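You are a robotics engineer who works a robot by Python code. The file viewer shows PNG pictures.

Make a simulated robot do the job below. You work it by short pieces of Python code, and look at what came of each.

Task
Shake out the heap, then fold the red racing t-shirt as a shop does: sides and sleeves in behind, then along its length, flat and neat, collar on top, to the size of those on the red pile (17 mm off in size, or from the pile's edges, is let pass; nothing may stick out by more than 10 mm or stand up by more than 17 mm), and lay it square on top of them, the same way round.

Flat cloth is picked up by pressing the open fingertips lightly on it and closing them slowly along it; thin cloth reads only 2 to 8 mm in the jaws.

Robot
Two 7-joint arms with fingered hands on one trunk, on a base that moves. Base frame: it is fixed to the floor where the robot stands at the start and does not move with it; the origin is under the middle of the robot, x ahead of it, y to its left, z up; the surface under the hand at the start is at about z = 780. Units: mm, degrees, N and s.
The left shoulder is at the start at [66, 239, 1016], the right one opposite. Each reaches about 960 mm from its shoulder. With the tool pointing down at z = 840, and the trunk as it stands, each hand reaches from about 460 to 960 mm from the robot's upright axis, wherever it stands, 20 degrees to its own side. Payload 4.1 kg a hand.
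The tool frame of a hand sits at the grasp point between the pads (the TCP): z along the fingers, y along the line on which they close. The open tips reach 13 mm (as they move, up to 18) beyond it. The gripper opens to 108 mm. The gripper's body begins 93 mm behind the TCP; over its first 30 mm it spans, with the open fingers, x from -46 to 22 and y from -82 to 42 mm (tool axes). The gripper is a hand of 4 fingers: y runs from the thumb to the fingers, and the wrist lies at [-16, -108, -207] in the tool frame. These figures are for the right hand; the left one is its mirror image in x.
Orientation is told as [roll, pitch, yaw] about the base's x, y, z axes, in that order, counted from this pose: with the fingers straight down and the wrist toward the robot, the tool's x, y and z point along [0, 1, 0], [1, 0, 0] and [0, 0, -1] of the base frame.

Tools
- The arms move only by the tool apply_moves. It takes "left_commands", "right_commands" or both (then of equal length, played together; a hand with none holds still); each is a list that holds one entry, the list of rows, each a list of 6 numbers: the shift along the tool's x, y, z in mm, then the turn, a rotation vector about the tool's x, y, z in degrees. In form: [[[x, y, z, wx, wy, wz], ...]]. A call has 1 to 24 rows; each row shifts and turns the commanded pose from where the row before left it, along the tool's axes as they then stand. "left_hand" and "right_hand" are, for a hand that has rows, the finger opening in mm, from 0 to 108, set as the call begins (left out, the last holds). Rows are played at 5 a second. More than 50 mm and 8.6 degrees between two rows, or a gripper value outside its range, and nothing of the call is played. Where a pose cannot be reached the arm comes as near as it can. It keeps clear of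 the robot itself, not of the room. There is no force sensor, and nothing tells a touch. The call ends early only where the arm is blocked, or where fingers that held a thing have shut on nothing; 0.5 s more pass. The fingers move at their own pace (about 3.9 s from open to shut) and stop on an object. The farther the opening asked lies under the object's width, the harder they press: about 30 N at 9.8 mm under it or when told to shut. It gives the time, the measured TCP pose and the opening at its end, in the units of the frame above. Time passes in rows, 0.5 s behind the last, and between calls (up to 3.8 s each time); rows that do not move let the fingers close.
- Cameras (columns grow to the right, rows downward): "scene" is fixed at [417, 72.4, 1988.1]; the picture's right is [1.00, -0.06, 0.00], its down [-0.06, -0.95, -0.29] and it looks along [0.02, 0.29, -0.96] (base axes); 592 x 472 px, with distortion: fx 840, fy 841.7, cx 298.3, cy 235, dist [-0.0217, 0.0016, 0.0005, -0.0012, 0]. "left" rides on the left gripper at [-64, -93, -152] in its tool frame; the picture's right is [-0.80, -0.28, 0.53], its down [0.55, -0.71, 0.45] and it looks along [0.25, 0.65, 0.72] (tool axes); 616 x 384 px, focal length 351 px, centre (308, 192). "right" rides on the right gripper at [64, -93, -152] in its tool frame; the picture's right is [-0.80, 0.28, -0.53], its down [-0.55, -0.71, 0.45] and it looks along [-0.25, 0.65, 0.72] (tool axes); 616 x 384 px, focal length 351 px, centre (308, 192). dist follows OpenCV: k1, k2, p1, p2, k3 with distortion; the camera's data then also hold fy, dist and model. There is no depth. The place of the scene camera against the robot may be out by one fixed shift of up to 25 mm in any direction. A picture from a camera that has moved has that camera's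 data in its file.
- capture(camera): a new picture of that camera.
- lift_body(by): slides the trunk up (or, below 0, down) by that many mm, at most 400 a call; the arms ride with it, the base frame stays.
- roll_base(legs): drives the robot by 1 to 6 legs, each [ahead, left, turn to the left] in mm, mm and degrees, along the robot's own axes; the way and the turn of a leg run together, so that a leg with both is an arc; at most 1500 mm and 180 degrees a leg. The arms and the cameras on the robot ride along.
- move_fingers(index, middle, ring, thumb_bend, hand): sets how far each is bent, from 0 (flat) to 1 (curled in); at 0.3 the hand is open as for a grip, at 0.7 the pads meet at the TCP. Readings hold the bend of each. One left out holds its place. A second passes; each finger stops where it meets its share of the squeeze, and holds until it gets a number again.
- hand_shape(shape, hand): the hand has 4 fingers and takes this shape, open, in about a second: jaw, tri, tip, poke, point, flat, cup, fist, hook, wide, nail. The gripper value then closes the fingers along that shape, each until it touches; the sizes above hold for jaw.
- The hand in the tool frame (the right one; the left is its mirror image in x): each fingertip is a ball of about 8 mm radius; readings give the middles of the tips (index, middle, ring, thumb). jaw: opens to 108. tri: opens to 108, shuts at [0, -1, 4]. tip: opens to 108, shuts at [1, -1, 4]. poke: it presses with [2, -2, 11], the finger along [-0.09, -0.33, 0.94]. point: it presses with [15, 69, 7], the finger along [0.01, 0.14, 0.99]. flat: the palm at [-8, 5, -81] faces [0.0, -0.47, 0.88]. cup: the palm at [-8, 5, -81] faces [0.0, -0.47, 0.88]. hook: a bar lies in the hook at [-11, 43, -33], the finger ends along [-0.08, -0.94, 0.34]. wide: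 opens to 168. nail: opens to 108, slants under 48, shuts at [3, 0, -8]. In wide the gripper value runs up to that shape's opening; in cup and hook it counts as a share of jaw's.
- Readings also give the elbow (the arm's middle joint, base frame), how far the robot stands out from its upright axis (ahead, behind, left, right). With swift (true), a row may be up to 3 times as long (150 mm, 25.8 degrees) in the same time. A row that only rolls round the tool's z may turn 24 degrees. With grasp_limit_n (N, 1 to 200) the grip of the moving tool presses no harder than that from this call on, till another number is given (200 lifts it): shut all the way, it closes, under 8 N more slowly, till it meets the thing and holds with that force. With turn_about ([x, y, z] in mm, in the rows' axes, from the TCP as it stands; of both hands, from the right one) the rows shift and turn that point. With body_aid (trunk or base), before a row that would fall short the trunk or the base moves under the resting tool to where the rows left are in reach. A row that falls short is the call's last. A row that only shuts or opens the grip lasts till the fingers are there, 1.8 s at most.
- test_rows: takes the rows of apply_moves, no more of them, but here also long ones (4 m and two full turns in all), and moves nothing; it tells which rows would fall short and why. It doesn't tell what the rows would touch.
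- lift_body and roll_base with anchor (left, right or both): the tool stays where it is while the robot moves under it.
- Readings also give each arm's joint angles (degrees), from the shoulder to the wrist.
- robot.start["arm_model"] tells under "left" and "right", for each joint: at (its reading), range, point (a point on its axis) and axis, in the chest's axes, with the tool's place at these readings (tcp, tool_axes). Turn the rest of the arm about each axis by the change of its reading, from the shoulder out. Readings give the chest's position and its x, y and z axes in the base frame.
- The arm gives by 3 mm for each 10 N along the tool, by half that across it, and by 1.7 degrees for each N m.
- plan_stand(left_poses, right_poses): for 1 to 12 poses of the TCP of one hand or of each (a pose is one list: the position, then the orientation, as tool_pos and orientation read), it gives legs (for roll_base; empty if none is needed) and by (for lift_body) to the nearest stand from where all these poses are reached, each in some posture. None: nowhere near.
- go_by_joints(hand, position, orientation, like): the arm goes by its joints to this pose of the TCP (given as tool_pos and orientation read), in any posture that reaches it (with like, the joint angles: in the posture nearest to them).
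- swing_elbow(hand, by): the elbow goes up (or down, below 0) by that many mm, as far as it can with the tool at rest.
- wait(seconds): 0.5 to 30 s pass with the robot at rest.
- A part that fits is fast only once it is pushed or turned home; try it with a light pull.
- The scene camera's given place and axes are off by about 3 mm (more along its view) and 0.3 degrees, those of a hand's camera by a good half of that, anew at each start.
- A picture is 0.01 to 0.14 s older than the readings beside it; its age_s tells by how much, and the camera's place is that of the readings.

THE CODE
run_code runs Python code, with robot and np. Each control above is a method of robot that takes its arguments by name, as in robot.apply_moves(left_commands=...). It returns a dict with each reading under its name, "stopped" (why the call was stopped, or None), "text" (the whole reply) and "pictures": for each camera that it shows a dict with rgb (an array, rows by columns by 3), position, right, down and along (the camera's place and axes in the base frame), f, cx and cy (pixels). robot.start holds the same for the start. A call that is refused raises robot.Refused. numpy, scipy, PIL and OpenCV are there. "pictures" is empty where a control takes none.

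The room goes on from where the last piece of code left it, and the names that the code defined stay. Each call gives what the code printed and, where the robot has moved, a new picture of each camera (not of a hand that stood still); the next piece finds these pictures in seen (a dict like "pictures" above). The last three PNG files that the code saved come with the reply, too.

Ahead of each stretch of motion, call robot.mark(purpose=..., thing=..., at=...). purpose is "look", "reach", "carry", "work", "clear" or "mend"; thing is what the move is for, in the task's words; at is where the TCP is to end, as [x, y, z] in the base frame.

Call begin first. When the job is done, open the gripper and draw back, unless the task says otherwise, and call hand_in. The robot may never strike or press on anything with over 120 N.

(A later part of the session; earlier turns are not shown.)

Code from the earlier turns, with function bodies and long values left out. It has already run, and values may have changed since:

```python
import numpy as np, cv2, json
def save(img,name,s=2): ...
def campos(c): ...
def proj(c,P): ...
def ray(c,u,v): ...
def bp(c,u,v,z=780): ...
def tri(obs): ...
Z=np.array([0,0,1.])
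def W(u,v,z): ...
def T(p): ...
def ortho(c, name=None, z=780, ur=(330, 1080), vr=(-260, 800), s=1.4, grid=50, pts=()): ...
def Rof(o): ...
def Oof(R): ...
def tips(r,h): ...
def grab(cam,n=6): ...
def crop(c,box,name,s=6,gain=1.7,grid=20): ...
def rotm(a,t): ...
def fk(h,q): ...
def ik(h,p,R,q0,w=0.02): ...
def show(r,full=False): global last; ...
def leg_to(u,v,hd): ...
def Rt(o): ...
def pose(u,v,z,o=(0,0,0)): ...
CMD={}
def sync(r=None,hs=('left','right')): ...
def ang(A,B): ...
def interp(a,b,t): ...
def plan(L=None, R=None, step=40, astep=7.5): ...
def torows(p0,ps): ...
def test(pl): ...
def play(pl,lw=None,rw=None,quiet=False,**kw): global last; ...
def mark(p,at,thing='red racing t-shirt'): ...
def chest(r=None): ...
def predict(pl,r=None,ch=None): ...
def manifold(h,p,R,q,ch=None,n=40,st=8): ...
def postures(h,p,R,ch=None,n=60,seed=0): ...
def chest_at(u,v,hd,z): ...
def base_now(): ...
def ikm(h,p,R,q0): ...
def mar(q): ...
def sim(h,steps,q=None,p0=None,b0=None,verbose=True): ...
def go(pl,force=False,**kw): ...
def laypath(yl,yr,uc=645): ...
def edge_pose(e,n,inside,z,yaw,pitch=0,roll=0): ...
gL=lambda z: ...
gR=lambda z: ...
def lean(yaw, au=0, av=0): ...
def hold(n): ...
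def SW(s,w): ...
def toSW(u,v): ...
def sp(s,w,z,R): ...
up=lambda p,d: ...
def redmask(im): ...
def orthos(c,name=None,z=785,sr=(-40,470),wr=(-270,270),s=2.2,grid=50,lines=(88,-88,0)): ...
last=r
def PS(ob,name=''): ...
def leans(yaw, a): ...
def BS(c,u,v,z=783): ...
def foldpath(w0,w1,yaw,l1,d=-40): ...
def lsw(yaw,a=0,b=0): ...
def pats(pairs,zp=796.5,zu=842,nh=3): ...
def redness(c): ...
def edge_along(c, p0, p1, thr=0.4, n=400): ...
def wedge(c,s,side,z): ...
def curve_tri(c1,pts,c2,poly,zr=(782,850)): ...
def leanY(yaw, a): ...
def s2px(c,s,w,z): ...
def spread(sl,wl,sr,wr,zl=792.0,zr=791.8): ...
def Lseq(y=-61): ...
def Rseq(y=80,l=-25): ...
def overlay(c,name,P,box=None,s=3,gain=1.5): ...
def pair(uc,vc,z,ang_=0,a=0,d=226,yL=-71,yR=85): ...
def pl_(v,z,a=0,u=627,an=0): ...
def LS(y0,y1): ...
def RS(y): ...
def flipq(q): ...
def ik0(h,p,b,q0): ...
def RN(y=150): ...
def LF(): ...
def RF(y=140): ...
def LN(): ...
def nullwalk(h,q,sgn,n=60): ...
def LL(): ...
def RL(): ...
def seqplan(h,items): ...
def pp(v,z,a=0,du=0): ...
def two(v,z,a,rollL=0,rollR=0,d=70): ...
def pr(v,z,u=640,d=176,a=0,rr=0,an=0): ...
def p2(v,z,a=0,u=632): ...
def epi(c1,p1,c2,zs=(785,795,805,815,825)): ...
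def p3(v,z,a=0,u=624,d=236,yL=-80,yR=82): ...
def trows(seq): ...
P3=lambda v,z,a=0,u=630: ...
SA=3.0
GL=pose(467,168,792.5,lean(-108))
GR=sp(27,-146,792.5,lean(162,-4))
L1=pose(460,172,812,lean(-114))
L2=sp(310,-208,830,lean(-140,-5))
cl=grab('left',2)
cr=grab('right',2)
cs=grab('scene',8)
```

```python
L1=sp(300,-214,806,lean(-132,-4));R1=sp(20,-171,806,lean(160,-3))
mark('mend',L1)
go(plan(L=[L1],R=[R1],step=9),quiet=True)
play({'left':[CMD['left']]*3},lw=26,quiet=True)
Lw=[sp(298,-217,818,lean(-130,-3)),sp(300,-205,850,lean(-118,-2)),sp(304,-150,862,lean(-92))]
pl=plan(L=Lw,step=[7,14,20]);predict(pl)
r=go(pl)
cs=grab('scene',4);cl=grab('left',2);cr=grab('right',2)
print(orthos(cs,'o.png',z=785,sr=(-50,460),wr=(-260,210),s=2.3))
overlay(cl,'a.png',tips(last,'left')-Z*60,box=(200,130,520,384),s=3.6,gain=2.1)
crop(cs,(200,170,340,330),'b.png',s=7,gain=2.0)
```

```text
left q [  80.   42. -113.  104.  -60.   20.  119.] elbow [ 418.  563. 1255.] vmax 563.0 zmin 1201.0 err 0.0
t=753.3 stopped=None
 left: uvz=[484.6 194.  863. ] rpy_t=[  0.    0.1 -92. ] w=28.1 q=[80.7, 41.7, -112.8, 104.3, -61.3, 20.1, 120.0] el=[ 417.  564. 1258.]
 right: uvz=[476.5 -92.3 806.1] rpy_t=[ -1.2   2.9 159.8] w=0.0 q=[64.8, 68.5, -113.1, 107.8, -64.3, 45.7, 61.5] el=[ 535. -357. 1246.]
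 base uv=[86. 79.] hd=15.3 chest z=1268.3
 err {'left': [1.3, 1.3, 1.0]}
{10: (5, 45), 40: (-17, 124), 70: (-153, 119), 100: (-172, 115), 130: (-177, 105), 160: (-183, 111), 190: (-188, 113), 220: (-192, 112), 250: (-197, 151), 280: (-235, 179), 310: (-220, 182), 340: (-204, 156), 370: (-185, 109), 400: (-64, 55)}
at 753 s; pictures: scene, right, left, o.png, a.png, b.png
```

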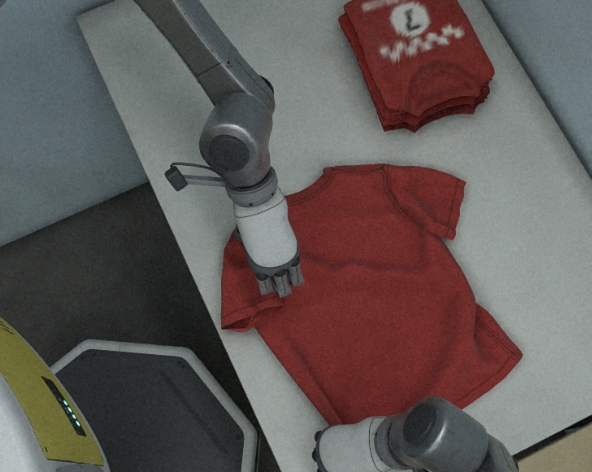

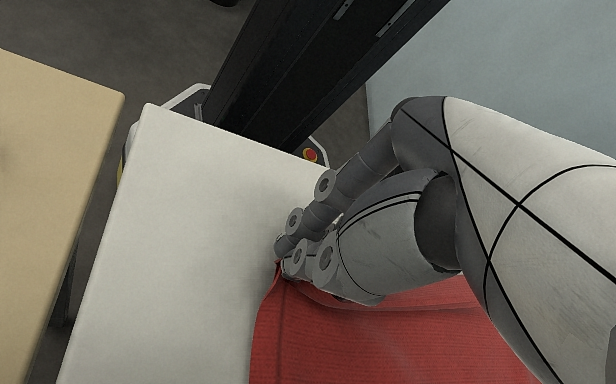

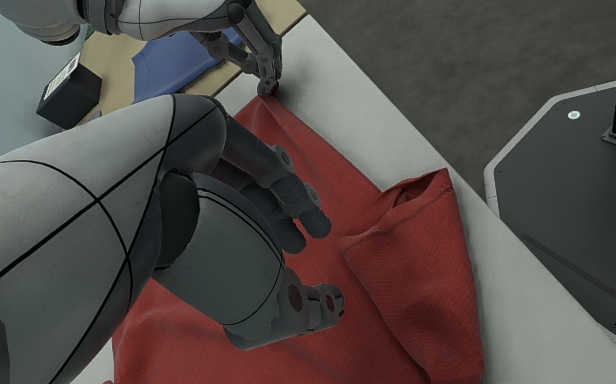

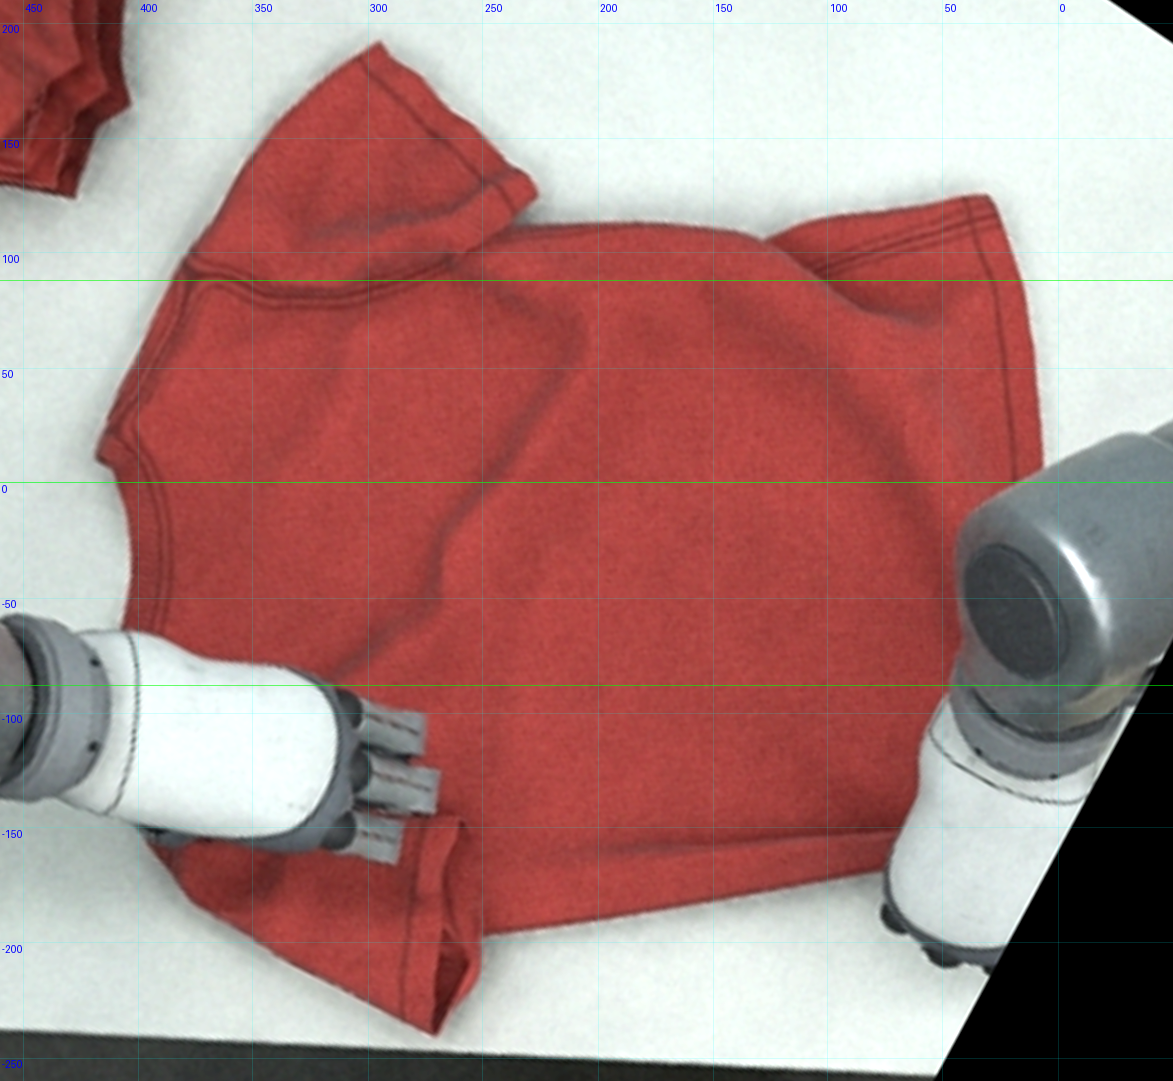

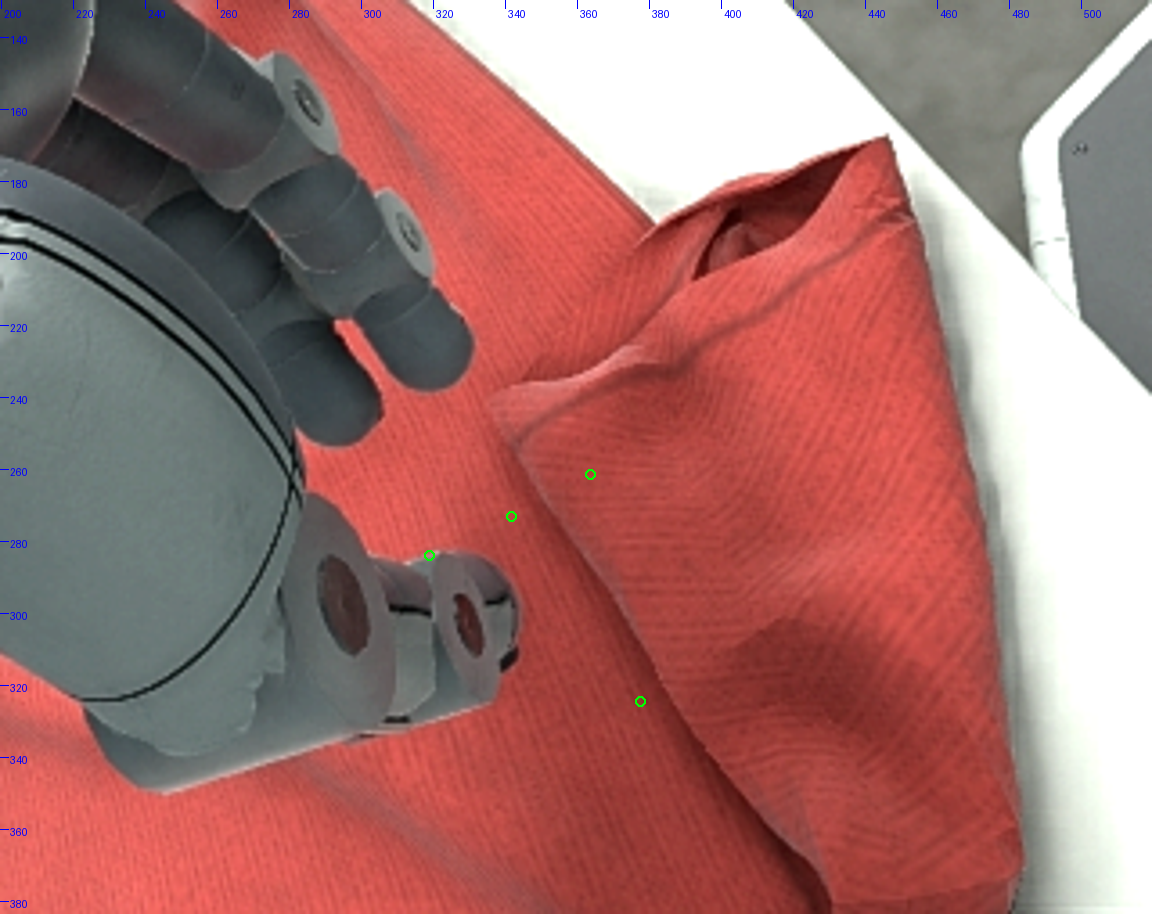

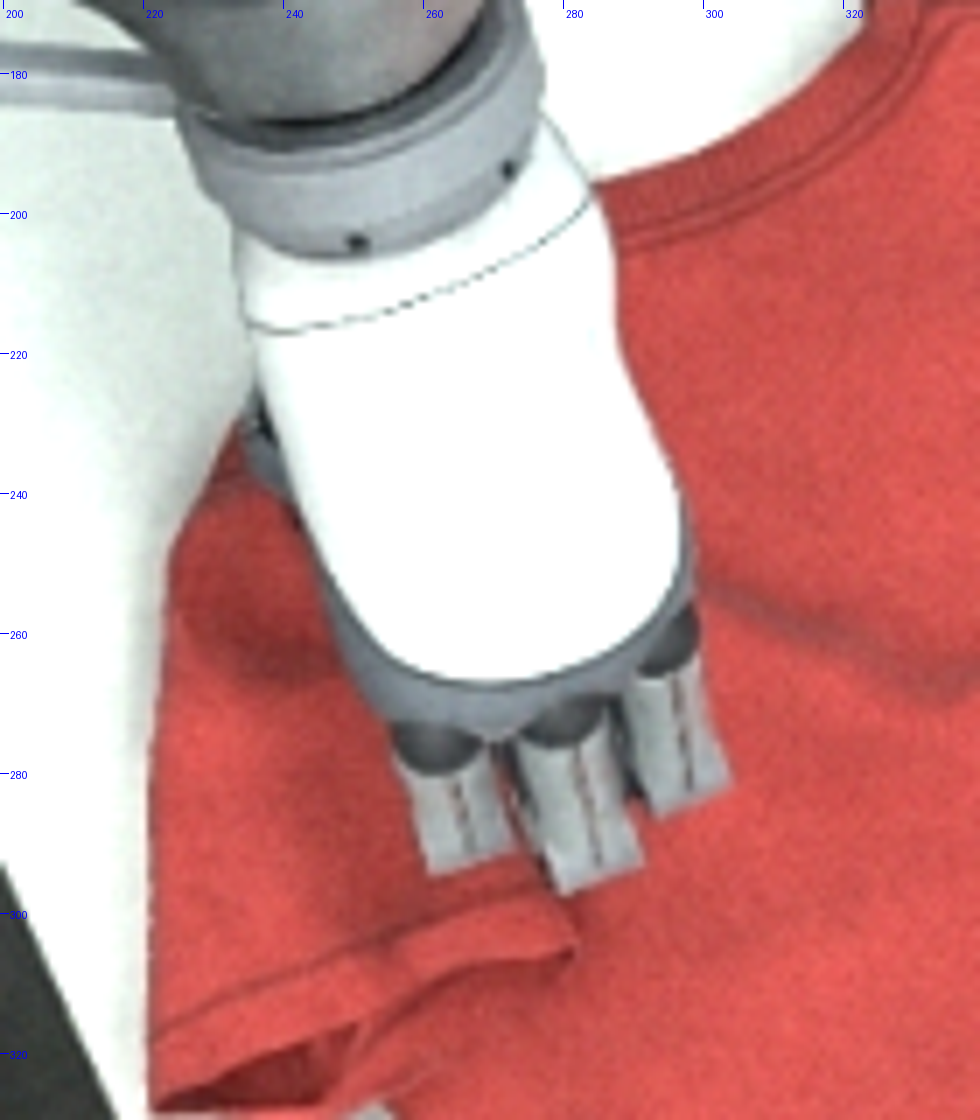

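```python
PS([(cl,336,241),(cs,281,305)],'top corner')
PS([(cl,446,168),(cs,221,328)],'underarm corner')
PS([(cl,342,253),(cs,277,297)],'seam on top edge')
PS([(cl,384,231),(cs,255,303)],'seam kink')
PS([(cl,483,365),(cs,224,247)],'shoulder kink')
for p in [(360,280),(380,310),(400,342),(427,372)]:
    print(p,[BS(cl,*p,z).tolist() for z in (795,805,815)])
```

```text
top corner [ 257.9 -147.9] [487.8 146.8 797.3] [[0.2, -0.2], [0.2, -0.1]]
underarm corner [ 267.8 -240.1] [395.2 151.9 803.9] [[-0.4, 0.2], [-0.1, 0.0]]
seam on top edge [ 270.6 -147.8] [487.2 159.5 799.3] [[0.0, -0.0], [0.0, -0.0]]
seam kink [ 277.4 -181.1] [453.6 164.6 801.3] [[-1.2, 0.9], [-0.5, 0.4]]
shoulder kink [ 373.2 -183.5] [446.2 260.  802.8] [[-3.2, 2.3], [-1.1, 0.7]]
(360, 280) [[294.0, -149.0], [299.0, -151.0], [304.0, -154.0]]
(380, 310) [[318.0, -151.0], [322.0, -153.0], [326.0, -156.0]]
(400, 342) [[341.0, -152.0], [344.0, -154.0], [346.0, -157.0]]
(427, 372) [[361.0, -157.0], [363.0, -159.0], [365.0, -161.0]]
at 753 s; pictures: none, as the robot has not moved
```

```python
GL=sp(291,-165,797.5,lean(-87))
mark('mend',GL)
go(plan(L=[up(GL,36),up(GL,13),GL],step=[18,13,5]),lw=30,quiet=True)
play({'left':[CMD['left']]*8},lw=0,quiet=True)
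r=go(plan(L=[sp(293,-166,818,lean(-87)),sp(300,-166,846,lean(-88))],step=[8,11]))
cs=grab('scene',4);cl=grab('left',2);cr=grab('right',2)
print(orthos(cs,'o.png',z=785,sr=(-50,460),wr=(-260,210),s=2.3))
crop(cl,(150,50,560,384),'a.png',s=2.8,gain=2.1)
```

```text
t=761.0 stopped=None
 left: uvz=[468.4 188.5 847.3] rpy_t=[ -0.    0.1 -87.8] w=0.0 q=[82.3, 39.8, -117.4, 106.1, -67.5, 12.8, 130.5] el=[ 425.  553. 1262.]
 right: uvz=[476.3 -92.5 806.3] rpy_t=[ -1.2   2.9 159.8] w=0.0 q=[64.8, 68.5, -113.1, 107.9, -64.3, 45.8, 61.5] el=[ 535. -357. 1246.]
 base uv=[86. 79.] hd=15.3 chest z=1268.2
 err {'left': [0.9, 0.6, 1.3]}
{10: (4, 48), 40: (-18, 124), 70: (-154, 119), 100: (-173, 115), 130: (-178, 105), 160: (-184, 111), 190: (-189, 112), 220: (-193, 111), 250: (-213, 150), 280: (-234, 178), 310: (-220, 182), 340: (-204, 155), 370: (-97, 108), 400: (-88, 52)}
at 761 s; pictures: scene, left, o.png, a.png
```

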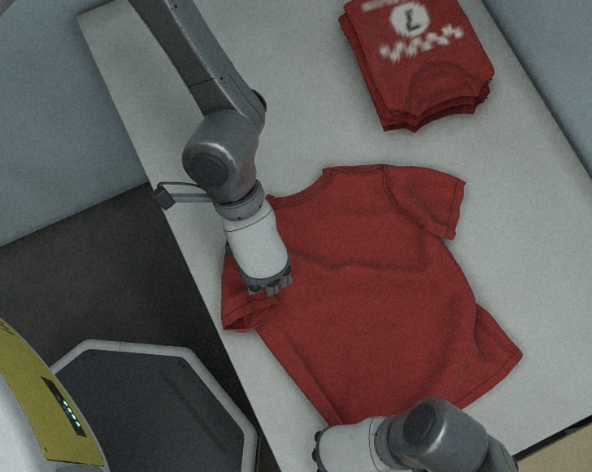

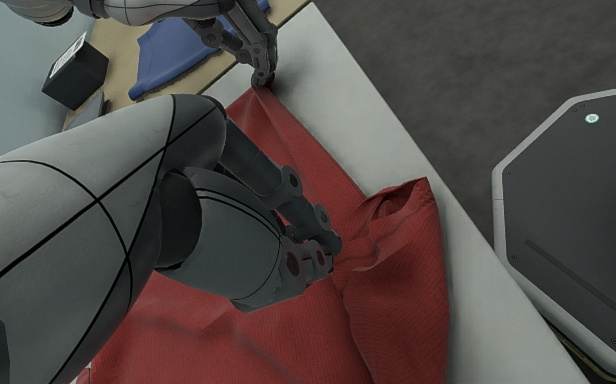

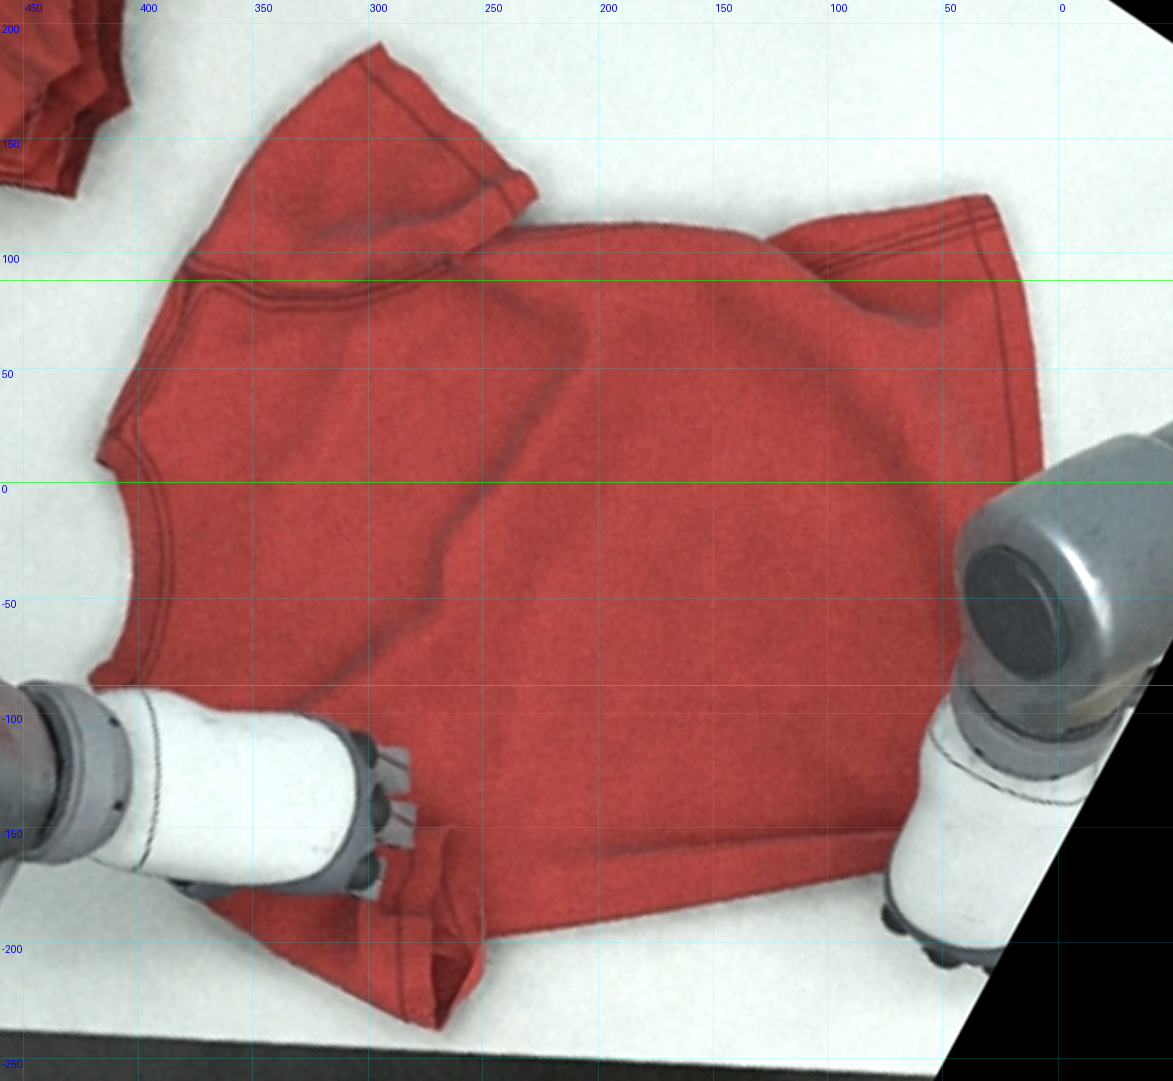

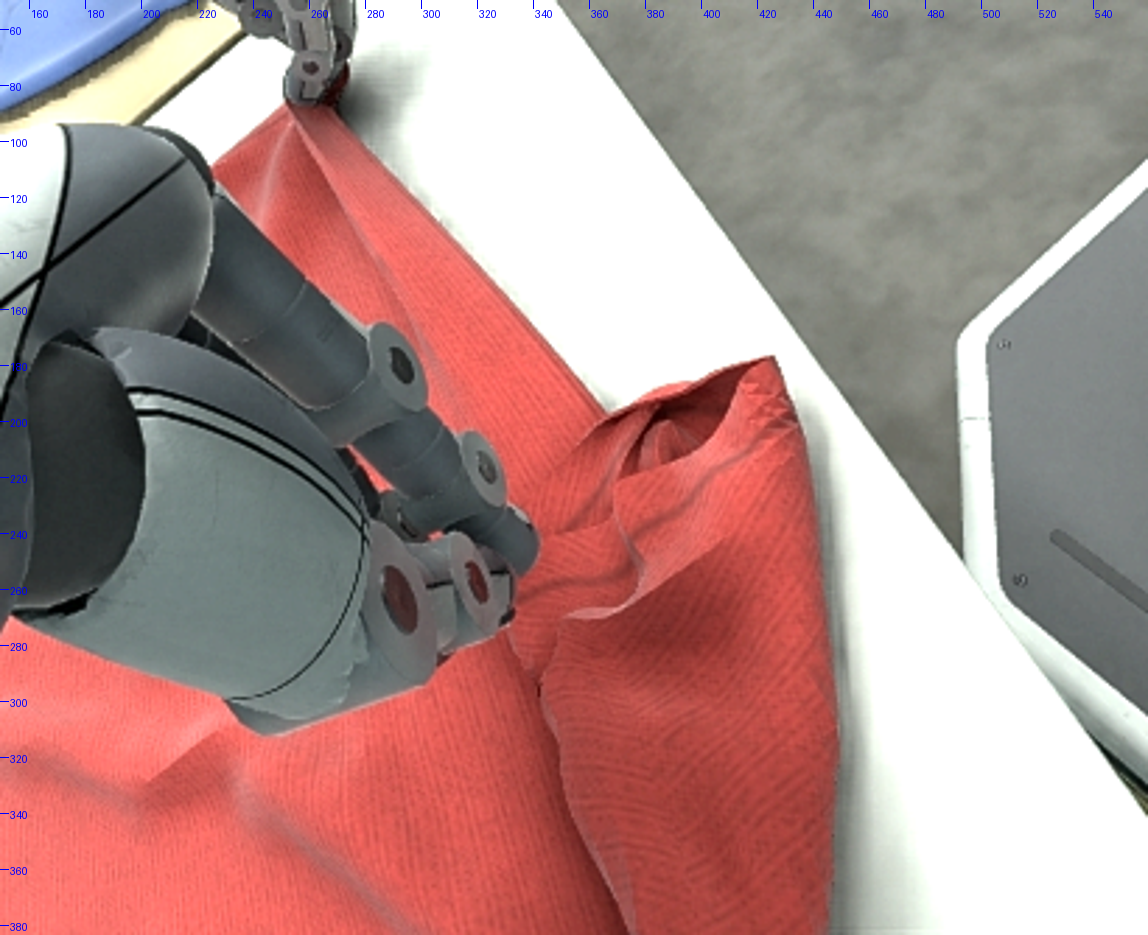

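```python
GL=sp(294,-170,794.7,lean(-87))
mark('mend',GL)
go(plan(L=[sp(298,-167,842,lean(-88)),up(GL,30),up(GL,13),GL],step=[2,7,9,5]),lw=32,quiet=True)
play({'left':[CMD['left']]*8},lw=0,quiet=True)
r=go(plan(L=[sp(295,-170,815,lean(-87)),sp(301,-169,843,lean(-88))],step=[8,11]))
cs=grab('scene',4);cl=grab('left',2);cr=grab('right',2)
print(orthos(cs,'o.png',z=785,sr=(-50,460),wr=(-260,210),s=2.3))
crop(cl,(150,50,560,384),'a.png',s=2.8,gain=2.1)
```

```text
t=769.1 stopped=None
 left: uvz=[465.7 189.8 844.4] rpy_t=[ -0.2   0.  -87.8] w=0.0 q=[82.2, 39.7, -118.2, 106.2, -66.8, 12.1, 129.6] el=[ 425.  553. 1261.]
 right: uvz=[476.3 -92.1 806.3] rpy_t=[ -1.3   2.9 159.9] w=0.0 q=[64.8, 68.4, -113.1, 107.8, -64.3, 45.7, 61.5] el=[ 535. -357. 1246.]
 base uv=[86. 79.] hd=15.3 chest z=1268.4
 err {'left': [1.2, 1.0, 1.4]}
{40: (-68, 119), 70: (-153, 113), 100: (-167, 109), 130: (-170, 99), 160: (-173, 104), 190: (-177, 106), 220: (-180, 104), 250: (-183, 142), 280: (-219, 168), 310: (-218, 177), 340: (-190, 149), 370: (-99, 100), 400: (-91, 42)}
at 769 s; pictures: scene, left, o.png, a.png
```

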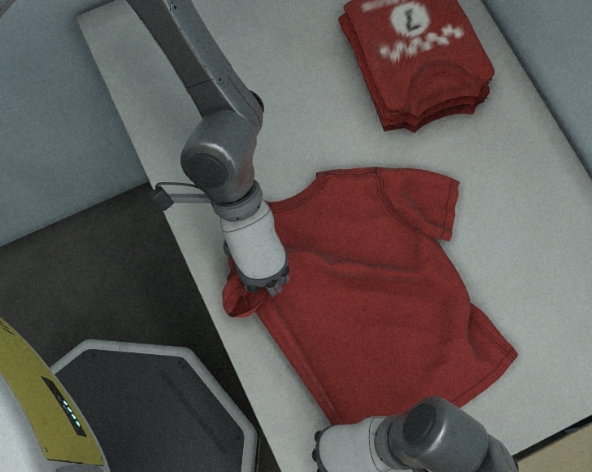

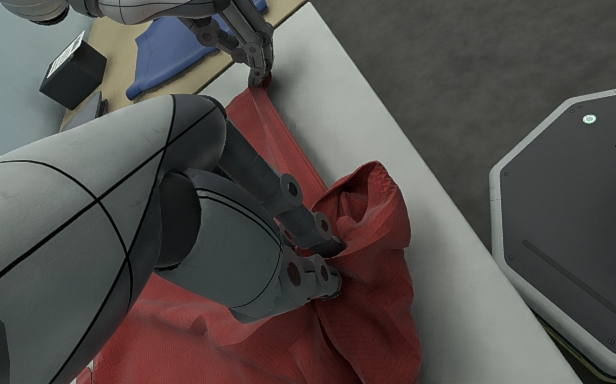

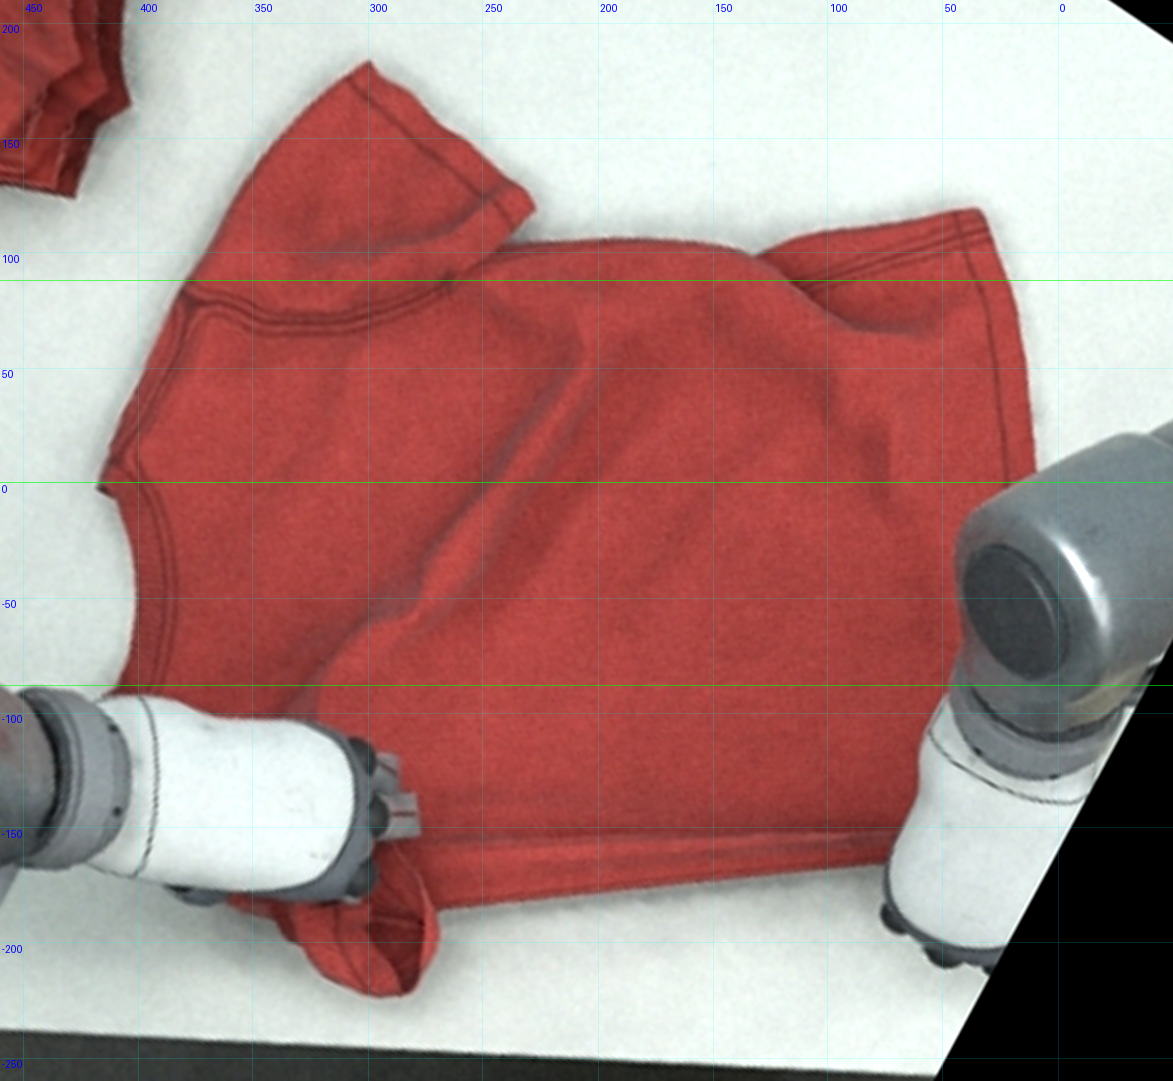

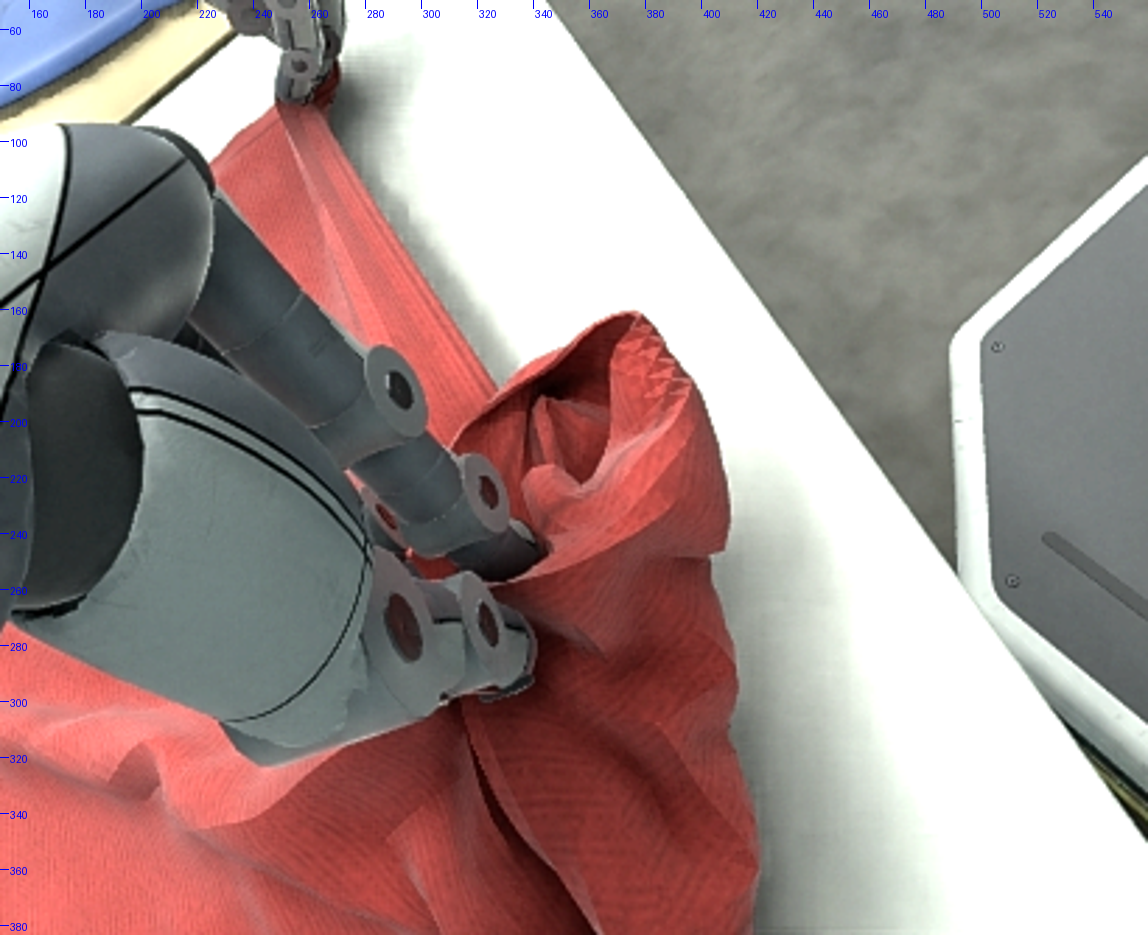

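```python
L1=sp(296,-184,812,lean(-88));R1=sp(20,-180,806,lean(160,-3))
mark('mend',L1)
go(plan(L=[L1],R=[R1],step=10),quiet=True)
play(hold(3),lw=26,quiet=True)
Lw=[up(L1,8),up(L1,28),sp(300,-180,862,lean(-88))];Rw=[sp(10,-182,805,lean(160,-3)),sp(4,-183,804,lean(160,-3)),sp(4,-183,804,lean(160,-3))]
r=go(plan(L=Lw,R=Rw,step=[4,8,12]))
cs=grab('scene',4);cl=grab('left',2);cr=grab('right',2)
print(orthos(cs,'o.png',z=785,sr=(-50,460),wr=(-280,190),s=2.3))
overlay(cl,'a.png',tips(last,'left')-Z*56,box=(200,130,520,384),s=3.6,gain=2.1)
crop(cs,(190,190,330,350),'b.png',s=7,gain=2.0)
```

```text
t=774.8 stopped=None
 left: uvz=[455.3 187.9 863.7] rpy_t=[ -0.2   0.1 -87.8] w=26.6 q=[86.6, 39.8, -121.2, 109.9, -66.7, 9.4, 132.6] el=[ 430.  547. 1288.]
 right: uvz=[ 465.2 -108.7  804.1] rpy_t=[ -1.2   2.9 159.8] w=0.0 q=[63.6, 70.6, -113.6, 109.2, -65.6, 45.0, 60.6] el=[ 526. -370. 1248.]
 base uv=[86. 79.] hd=15.3 chest z=1268.4
 err {'left': [1.7, 0.8, 1.7], 'right': [-0.9, -0.1, 0.1]}
{10: (-22, 50), 40: (-122, 114), 70: (-180, 107), 100: (-186, 103), 130: (-191, 91), 160: (-196, 95), 190: (-201, 95), 220: (-205, 93), 250: (-251, 128), 280: (-242, 155), 310: (-229, 165), 340: (-213, 138), 370: (-111, 88), 400: (-101, 31)}
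at 775 s; pictures: scene, right, left, o.png, a.png, b.png
```

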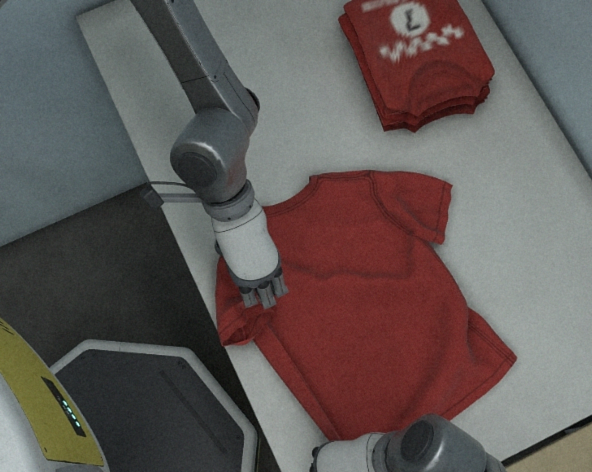

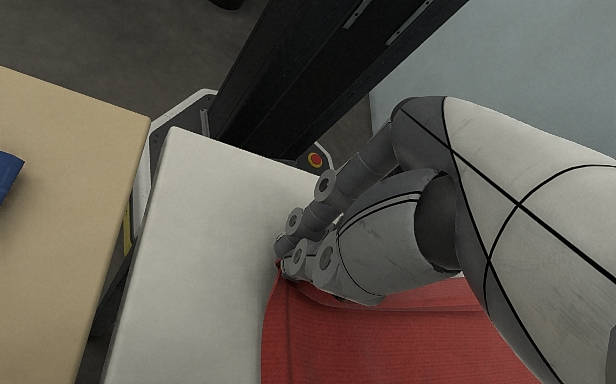

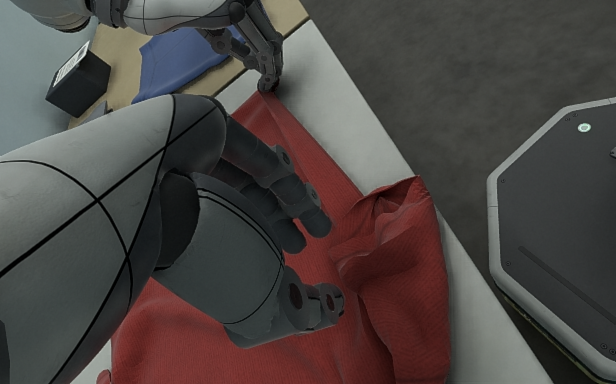

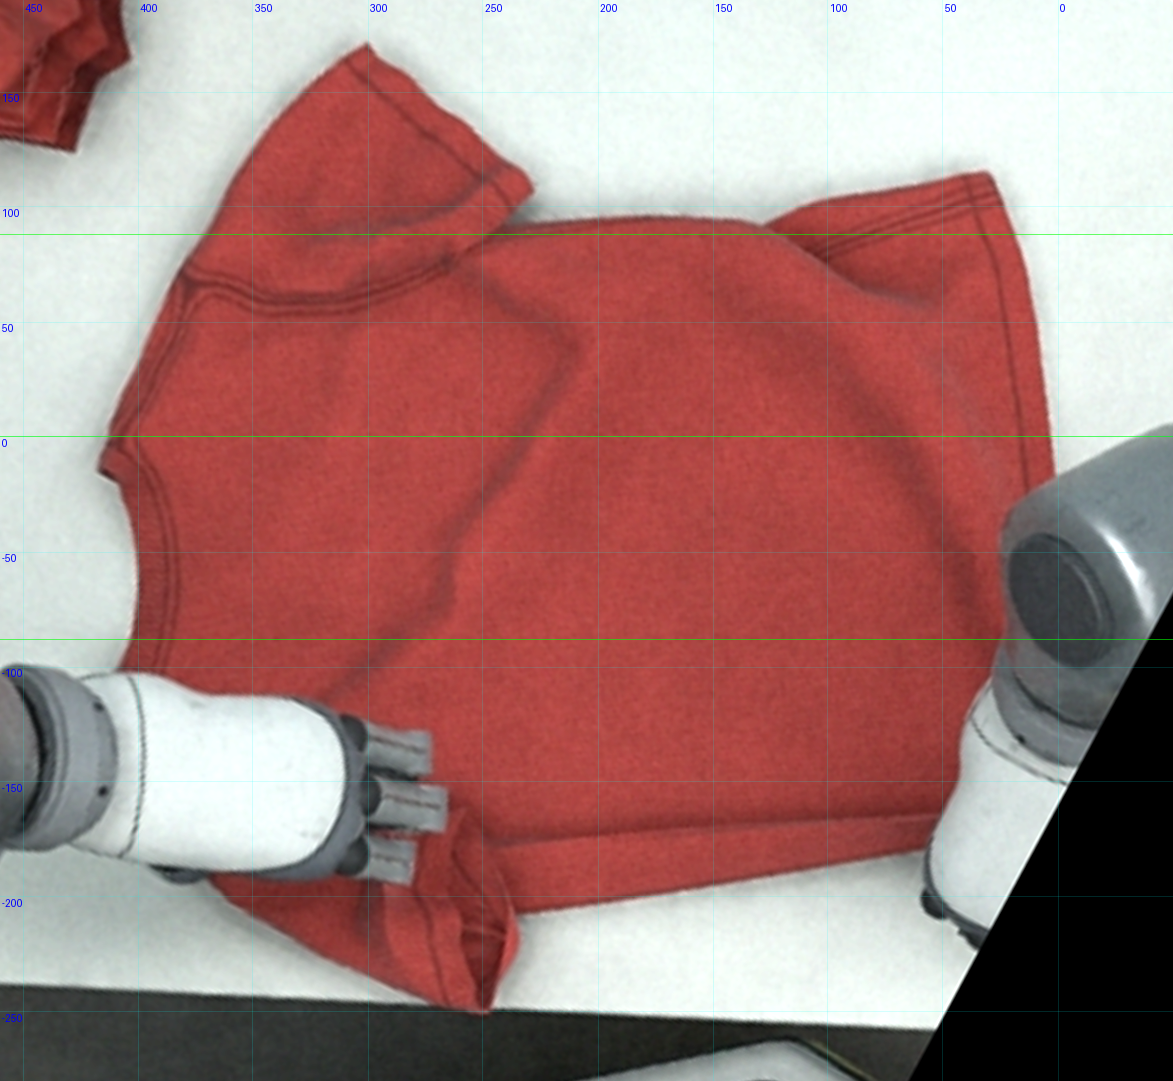

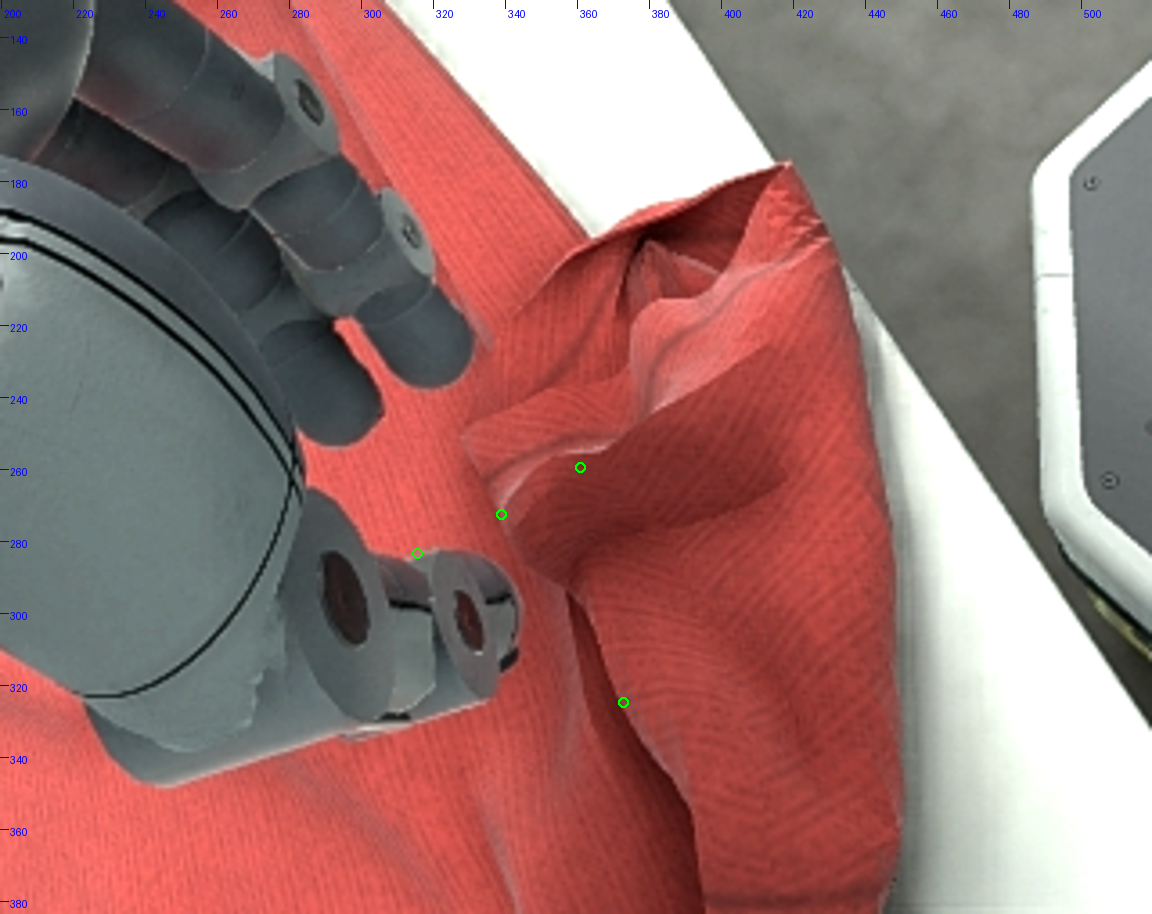

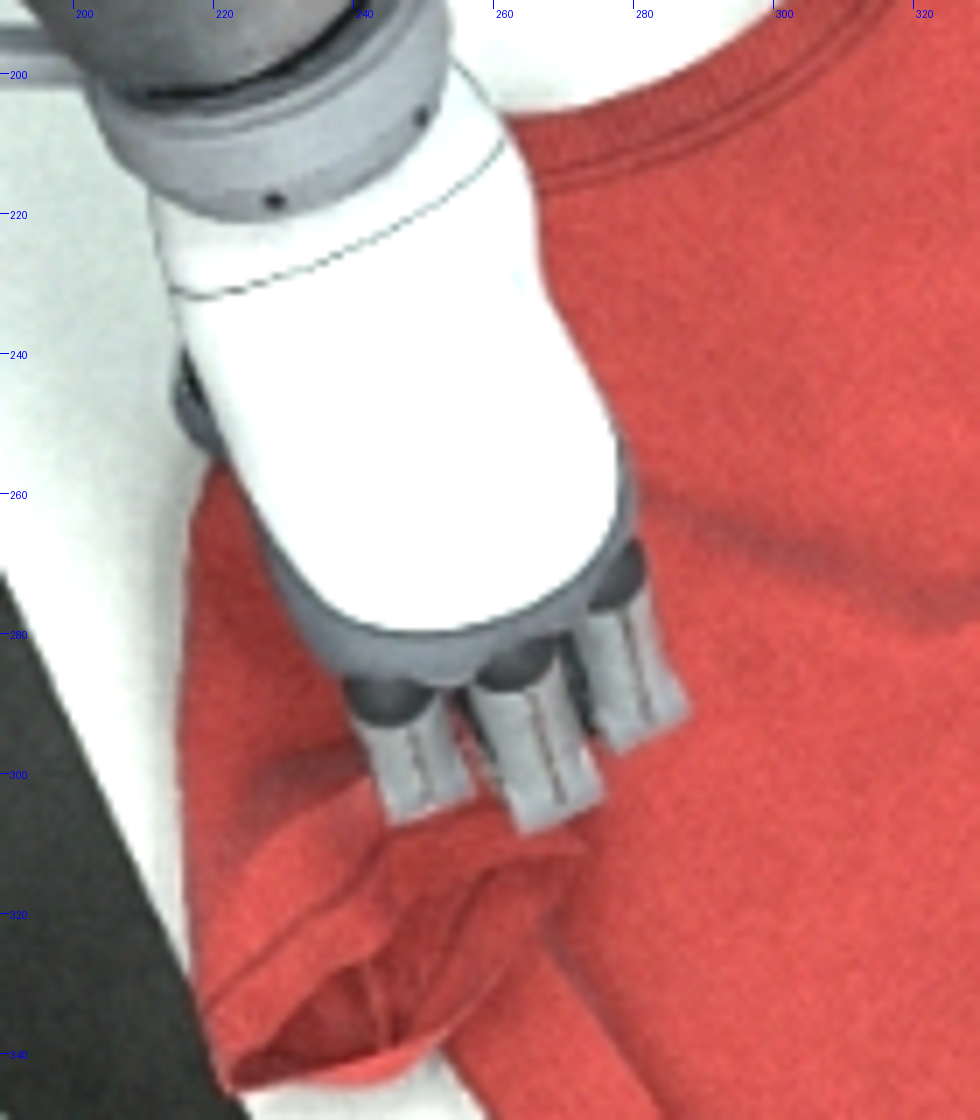

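```python
PS([(cl,419,175),(cs,222,345)],'outer corner')
PS([(cl,328,250),(cs,273,311)],'inner corner')
PS([(cl,380,197),(cs,245,339)],'underarm seam')
for p in [(379,245),(395,236),(412,226),(365,254),(384,213),(375,232),(400,205)]:
    print(p);epi(cl,p,cs,zs=(795,805,815,825))
```

```text
outer corner [ 246.1 -250.4] [386.1 129.6 800. ] [[-0.8, 0.5], [-0.4, 0.2]]
inner corner [ 255.4 -163.6] [472.2 143.4 795.9] [[-1.2, 1.2], [-0.6, 0.7]]
underarm seam [ 239.2 -217.8] [419.  124.4 793.7] [[-1.2, 0.9], [-0.6, 0.4]]
(379, 245)
   [434. 160. 795.] [244. 313.]
   [432. 165. 805.] [240. 309.]
   [430. 170. 815.] [237. 305.]
   [428. 176. 825.] [234. 300.]
(395, 236)
   [421. 160. 795.] [236. 317.]
   [419. 165. 805.] [233. 313.]
   [418. 170. 815.] [230. 308.]
   [416. 176. 825.] [227. 304.]
(412, 226)
   [408. 159. 795.] [227. 321.]
   [407. 165. 805.] [225. 317.]
   [406. 170. 815.] [222. 312.]
   [405. 175. 825.] [219. 307.]
(365, 254)
   [446. 161. 795.] [251. 309.]
   [443. 166. 805.] [247. 305.]
   [441. 171. 815.] [244. 301.]
   [438. 177. 825.] [240. 297.]
(384, 213)
   [420. 139. 795.] [241. 330.]
   [419. 145. 805.] [238. 325.]
   [418. 152. 815.] [235. 320.]
   [416. 158. 825.] [231. 315.]
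(375, 232)
   [432. 149. 795.] [246. 320.]
   [430. 155. 805.] [242. 316.]
   [428. 161. 815.] [239. 311.]
   [426. 167. 825.] [236. 307.]
(400, 205)
   [408. 140. 795.] [233. 333.]
   [407. 146. 805.] [230. 328.]
   [406. 153. 815.] [227. 323.]
   [405. 159. 825.] [224. 318.]
at 775 s; pictures: none, as the robot has not moved
```

```python
GL=pose(428,165,804,lean(-90))
_=sim('left',[(up(GL,30),None),(GL,None)])
mark('reach',GL)
go(plan(L=[up(GL,40),up(GL,14),GL],step=[16,14,6]),quiet=True)
play({'left':[CMD['left']]*8},lw=0,quiet=True)
r=go(plan(L=[pose(428,170,824,lean(-90)),pose(432,184,852,lean(-94))],step=[9,12]))
cs=grab('scene',4);cl=grab('left',2);cr=grab('right',2)
print(orthos(cs,'o.png',z=785,sr=(-50,460),wr=(-280,190),s=2.3))
crop(cl,(150,50,560,384),'a.png',s=2.8,gain=2.1)
```

```text
l [428. 165. 834.] q [  87.   32. -127.  109.  -68.    2.  135.] el [ 452.  506. 1278.] vmax 506 marg 20 err 0.0
  l [428. 165. 804.] q [  83.   31. -126.  105.  -69.    3.  133.] el [ 449.  507. 1247.] vmax 507 marg 21 err 0.0
t=782.7 stopped=None
 left: uvz=[433.4 185.2 853.7] rpy_t=[ -0.3   0.1 -93.9] w=0.0 q=[83.7, 39.6, -119.1, 110.4, -68.9, 13.1, 128.6] el=[ 427.  550. 1269.]
 right: uvz=[ 465.2 -108.6  804.2] rpy_t=[ -1.2   2.9 159.8] w=0.0 q=[63.7, 70.7, -113.6, 109.4, -65.6, 45.1, 60.7] el=[ 526. -370. 1248.]
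 base uv=[86. 79.] hd=15.3 chest z=1267.2
 err {'left': [1.4, 1.2, 1.7]}
{10: (-22, 52), 40: (-121, 114), 70: (-180, 107), 100: (-183, 103), 130: (-187, 91), 160: (-192, 95), 190: (-196, 95), 220: (-199, 93), 250: (-207, 128), 280: (-219, 154), 310: (-223, 164), 340: (-138, 137), 370: (-131, 87), 400: (-123, 29)}
at 783 s; pictures: scene, left, o.png, a.png
```

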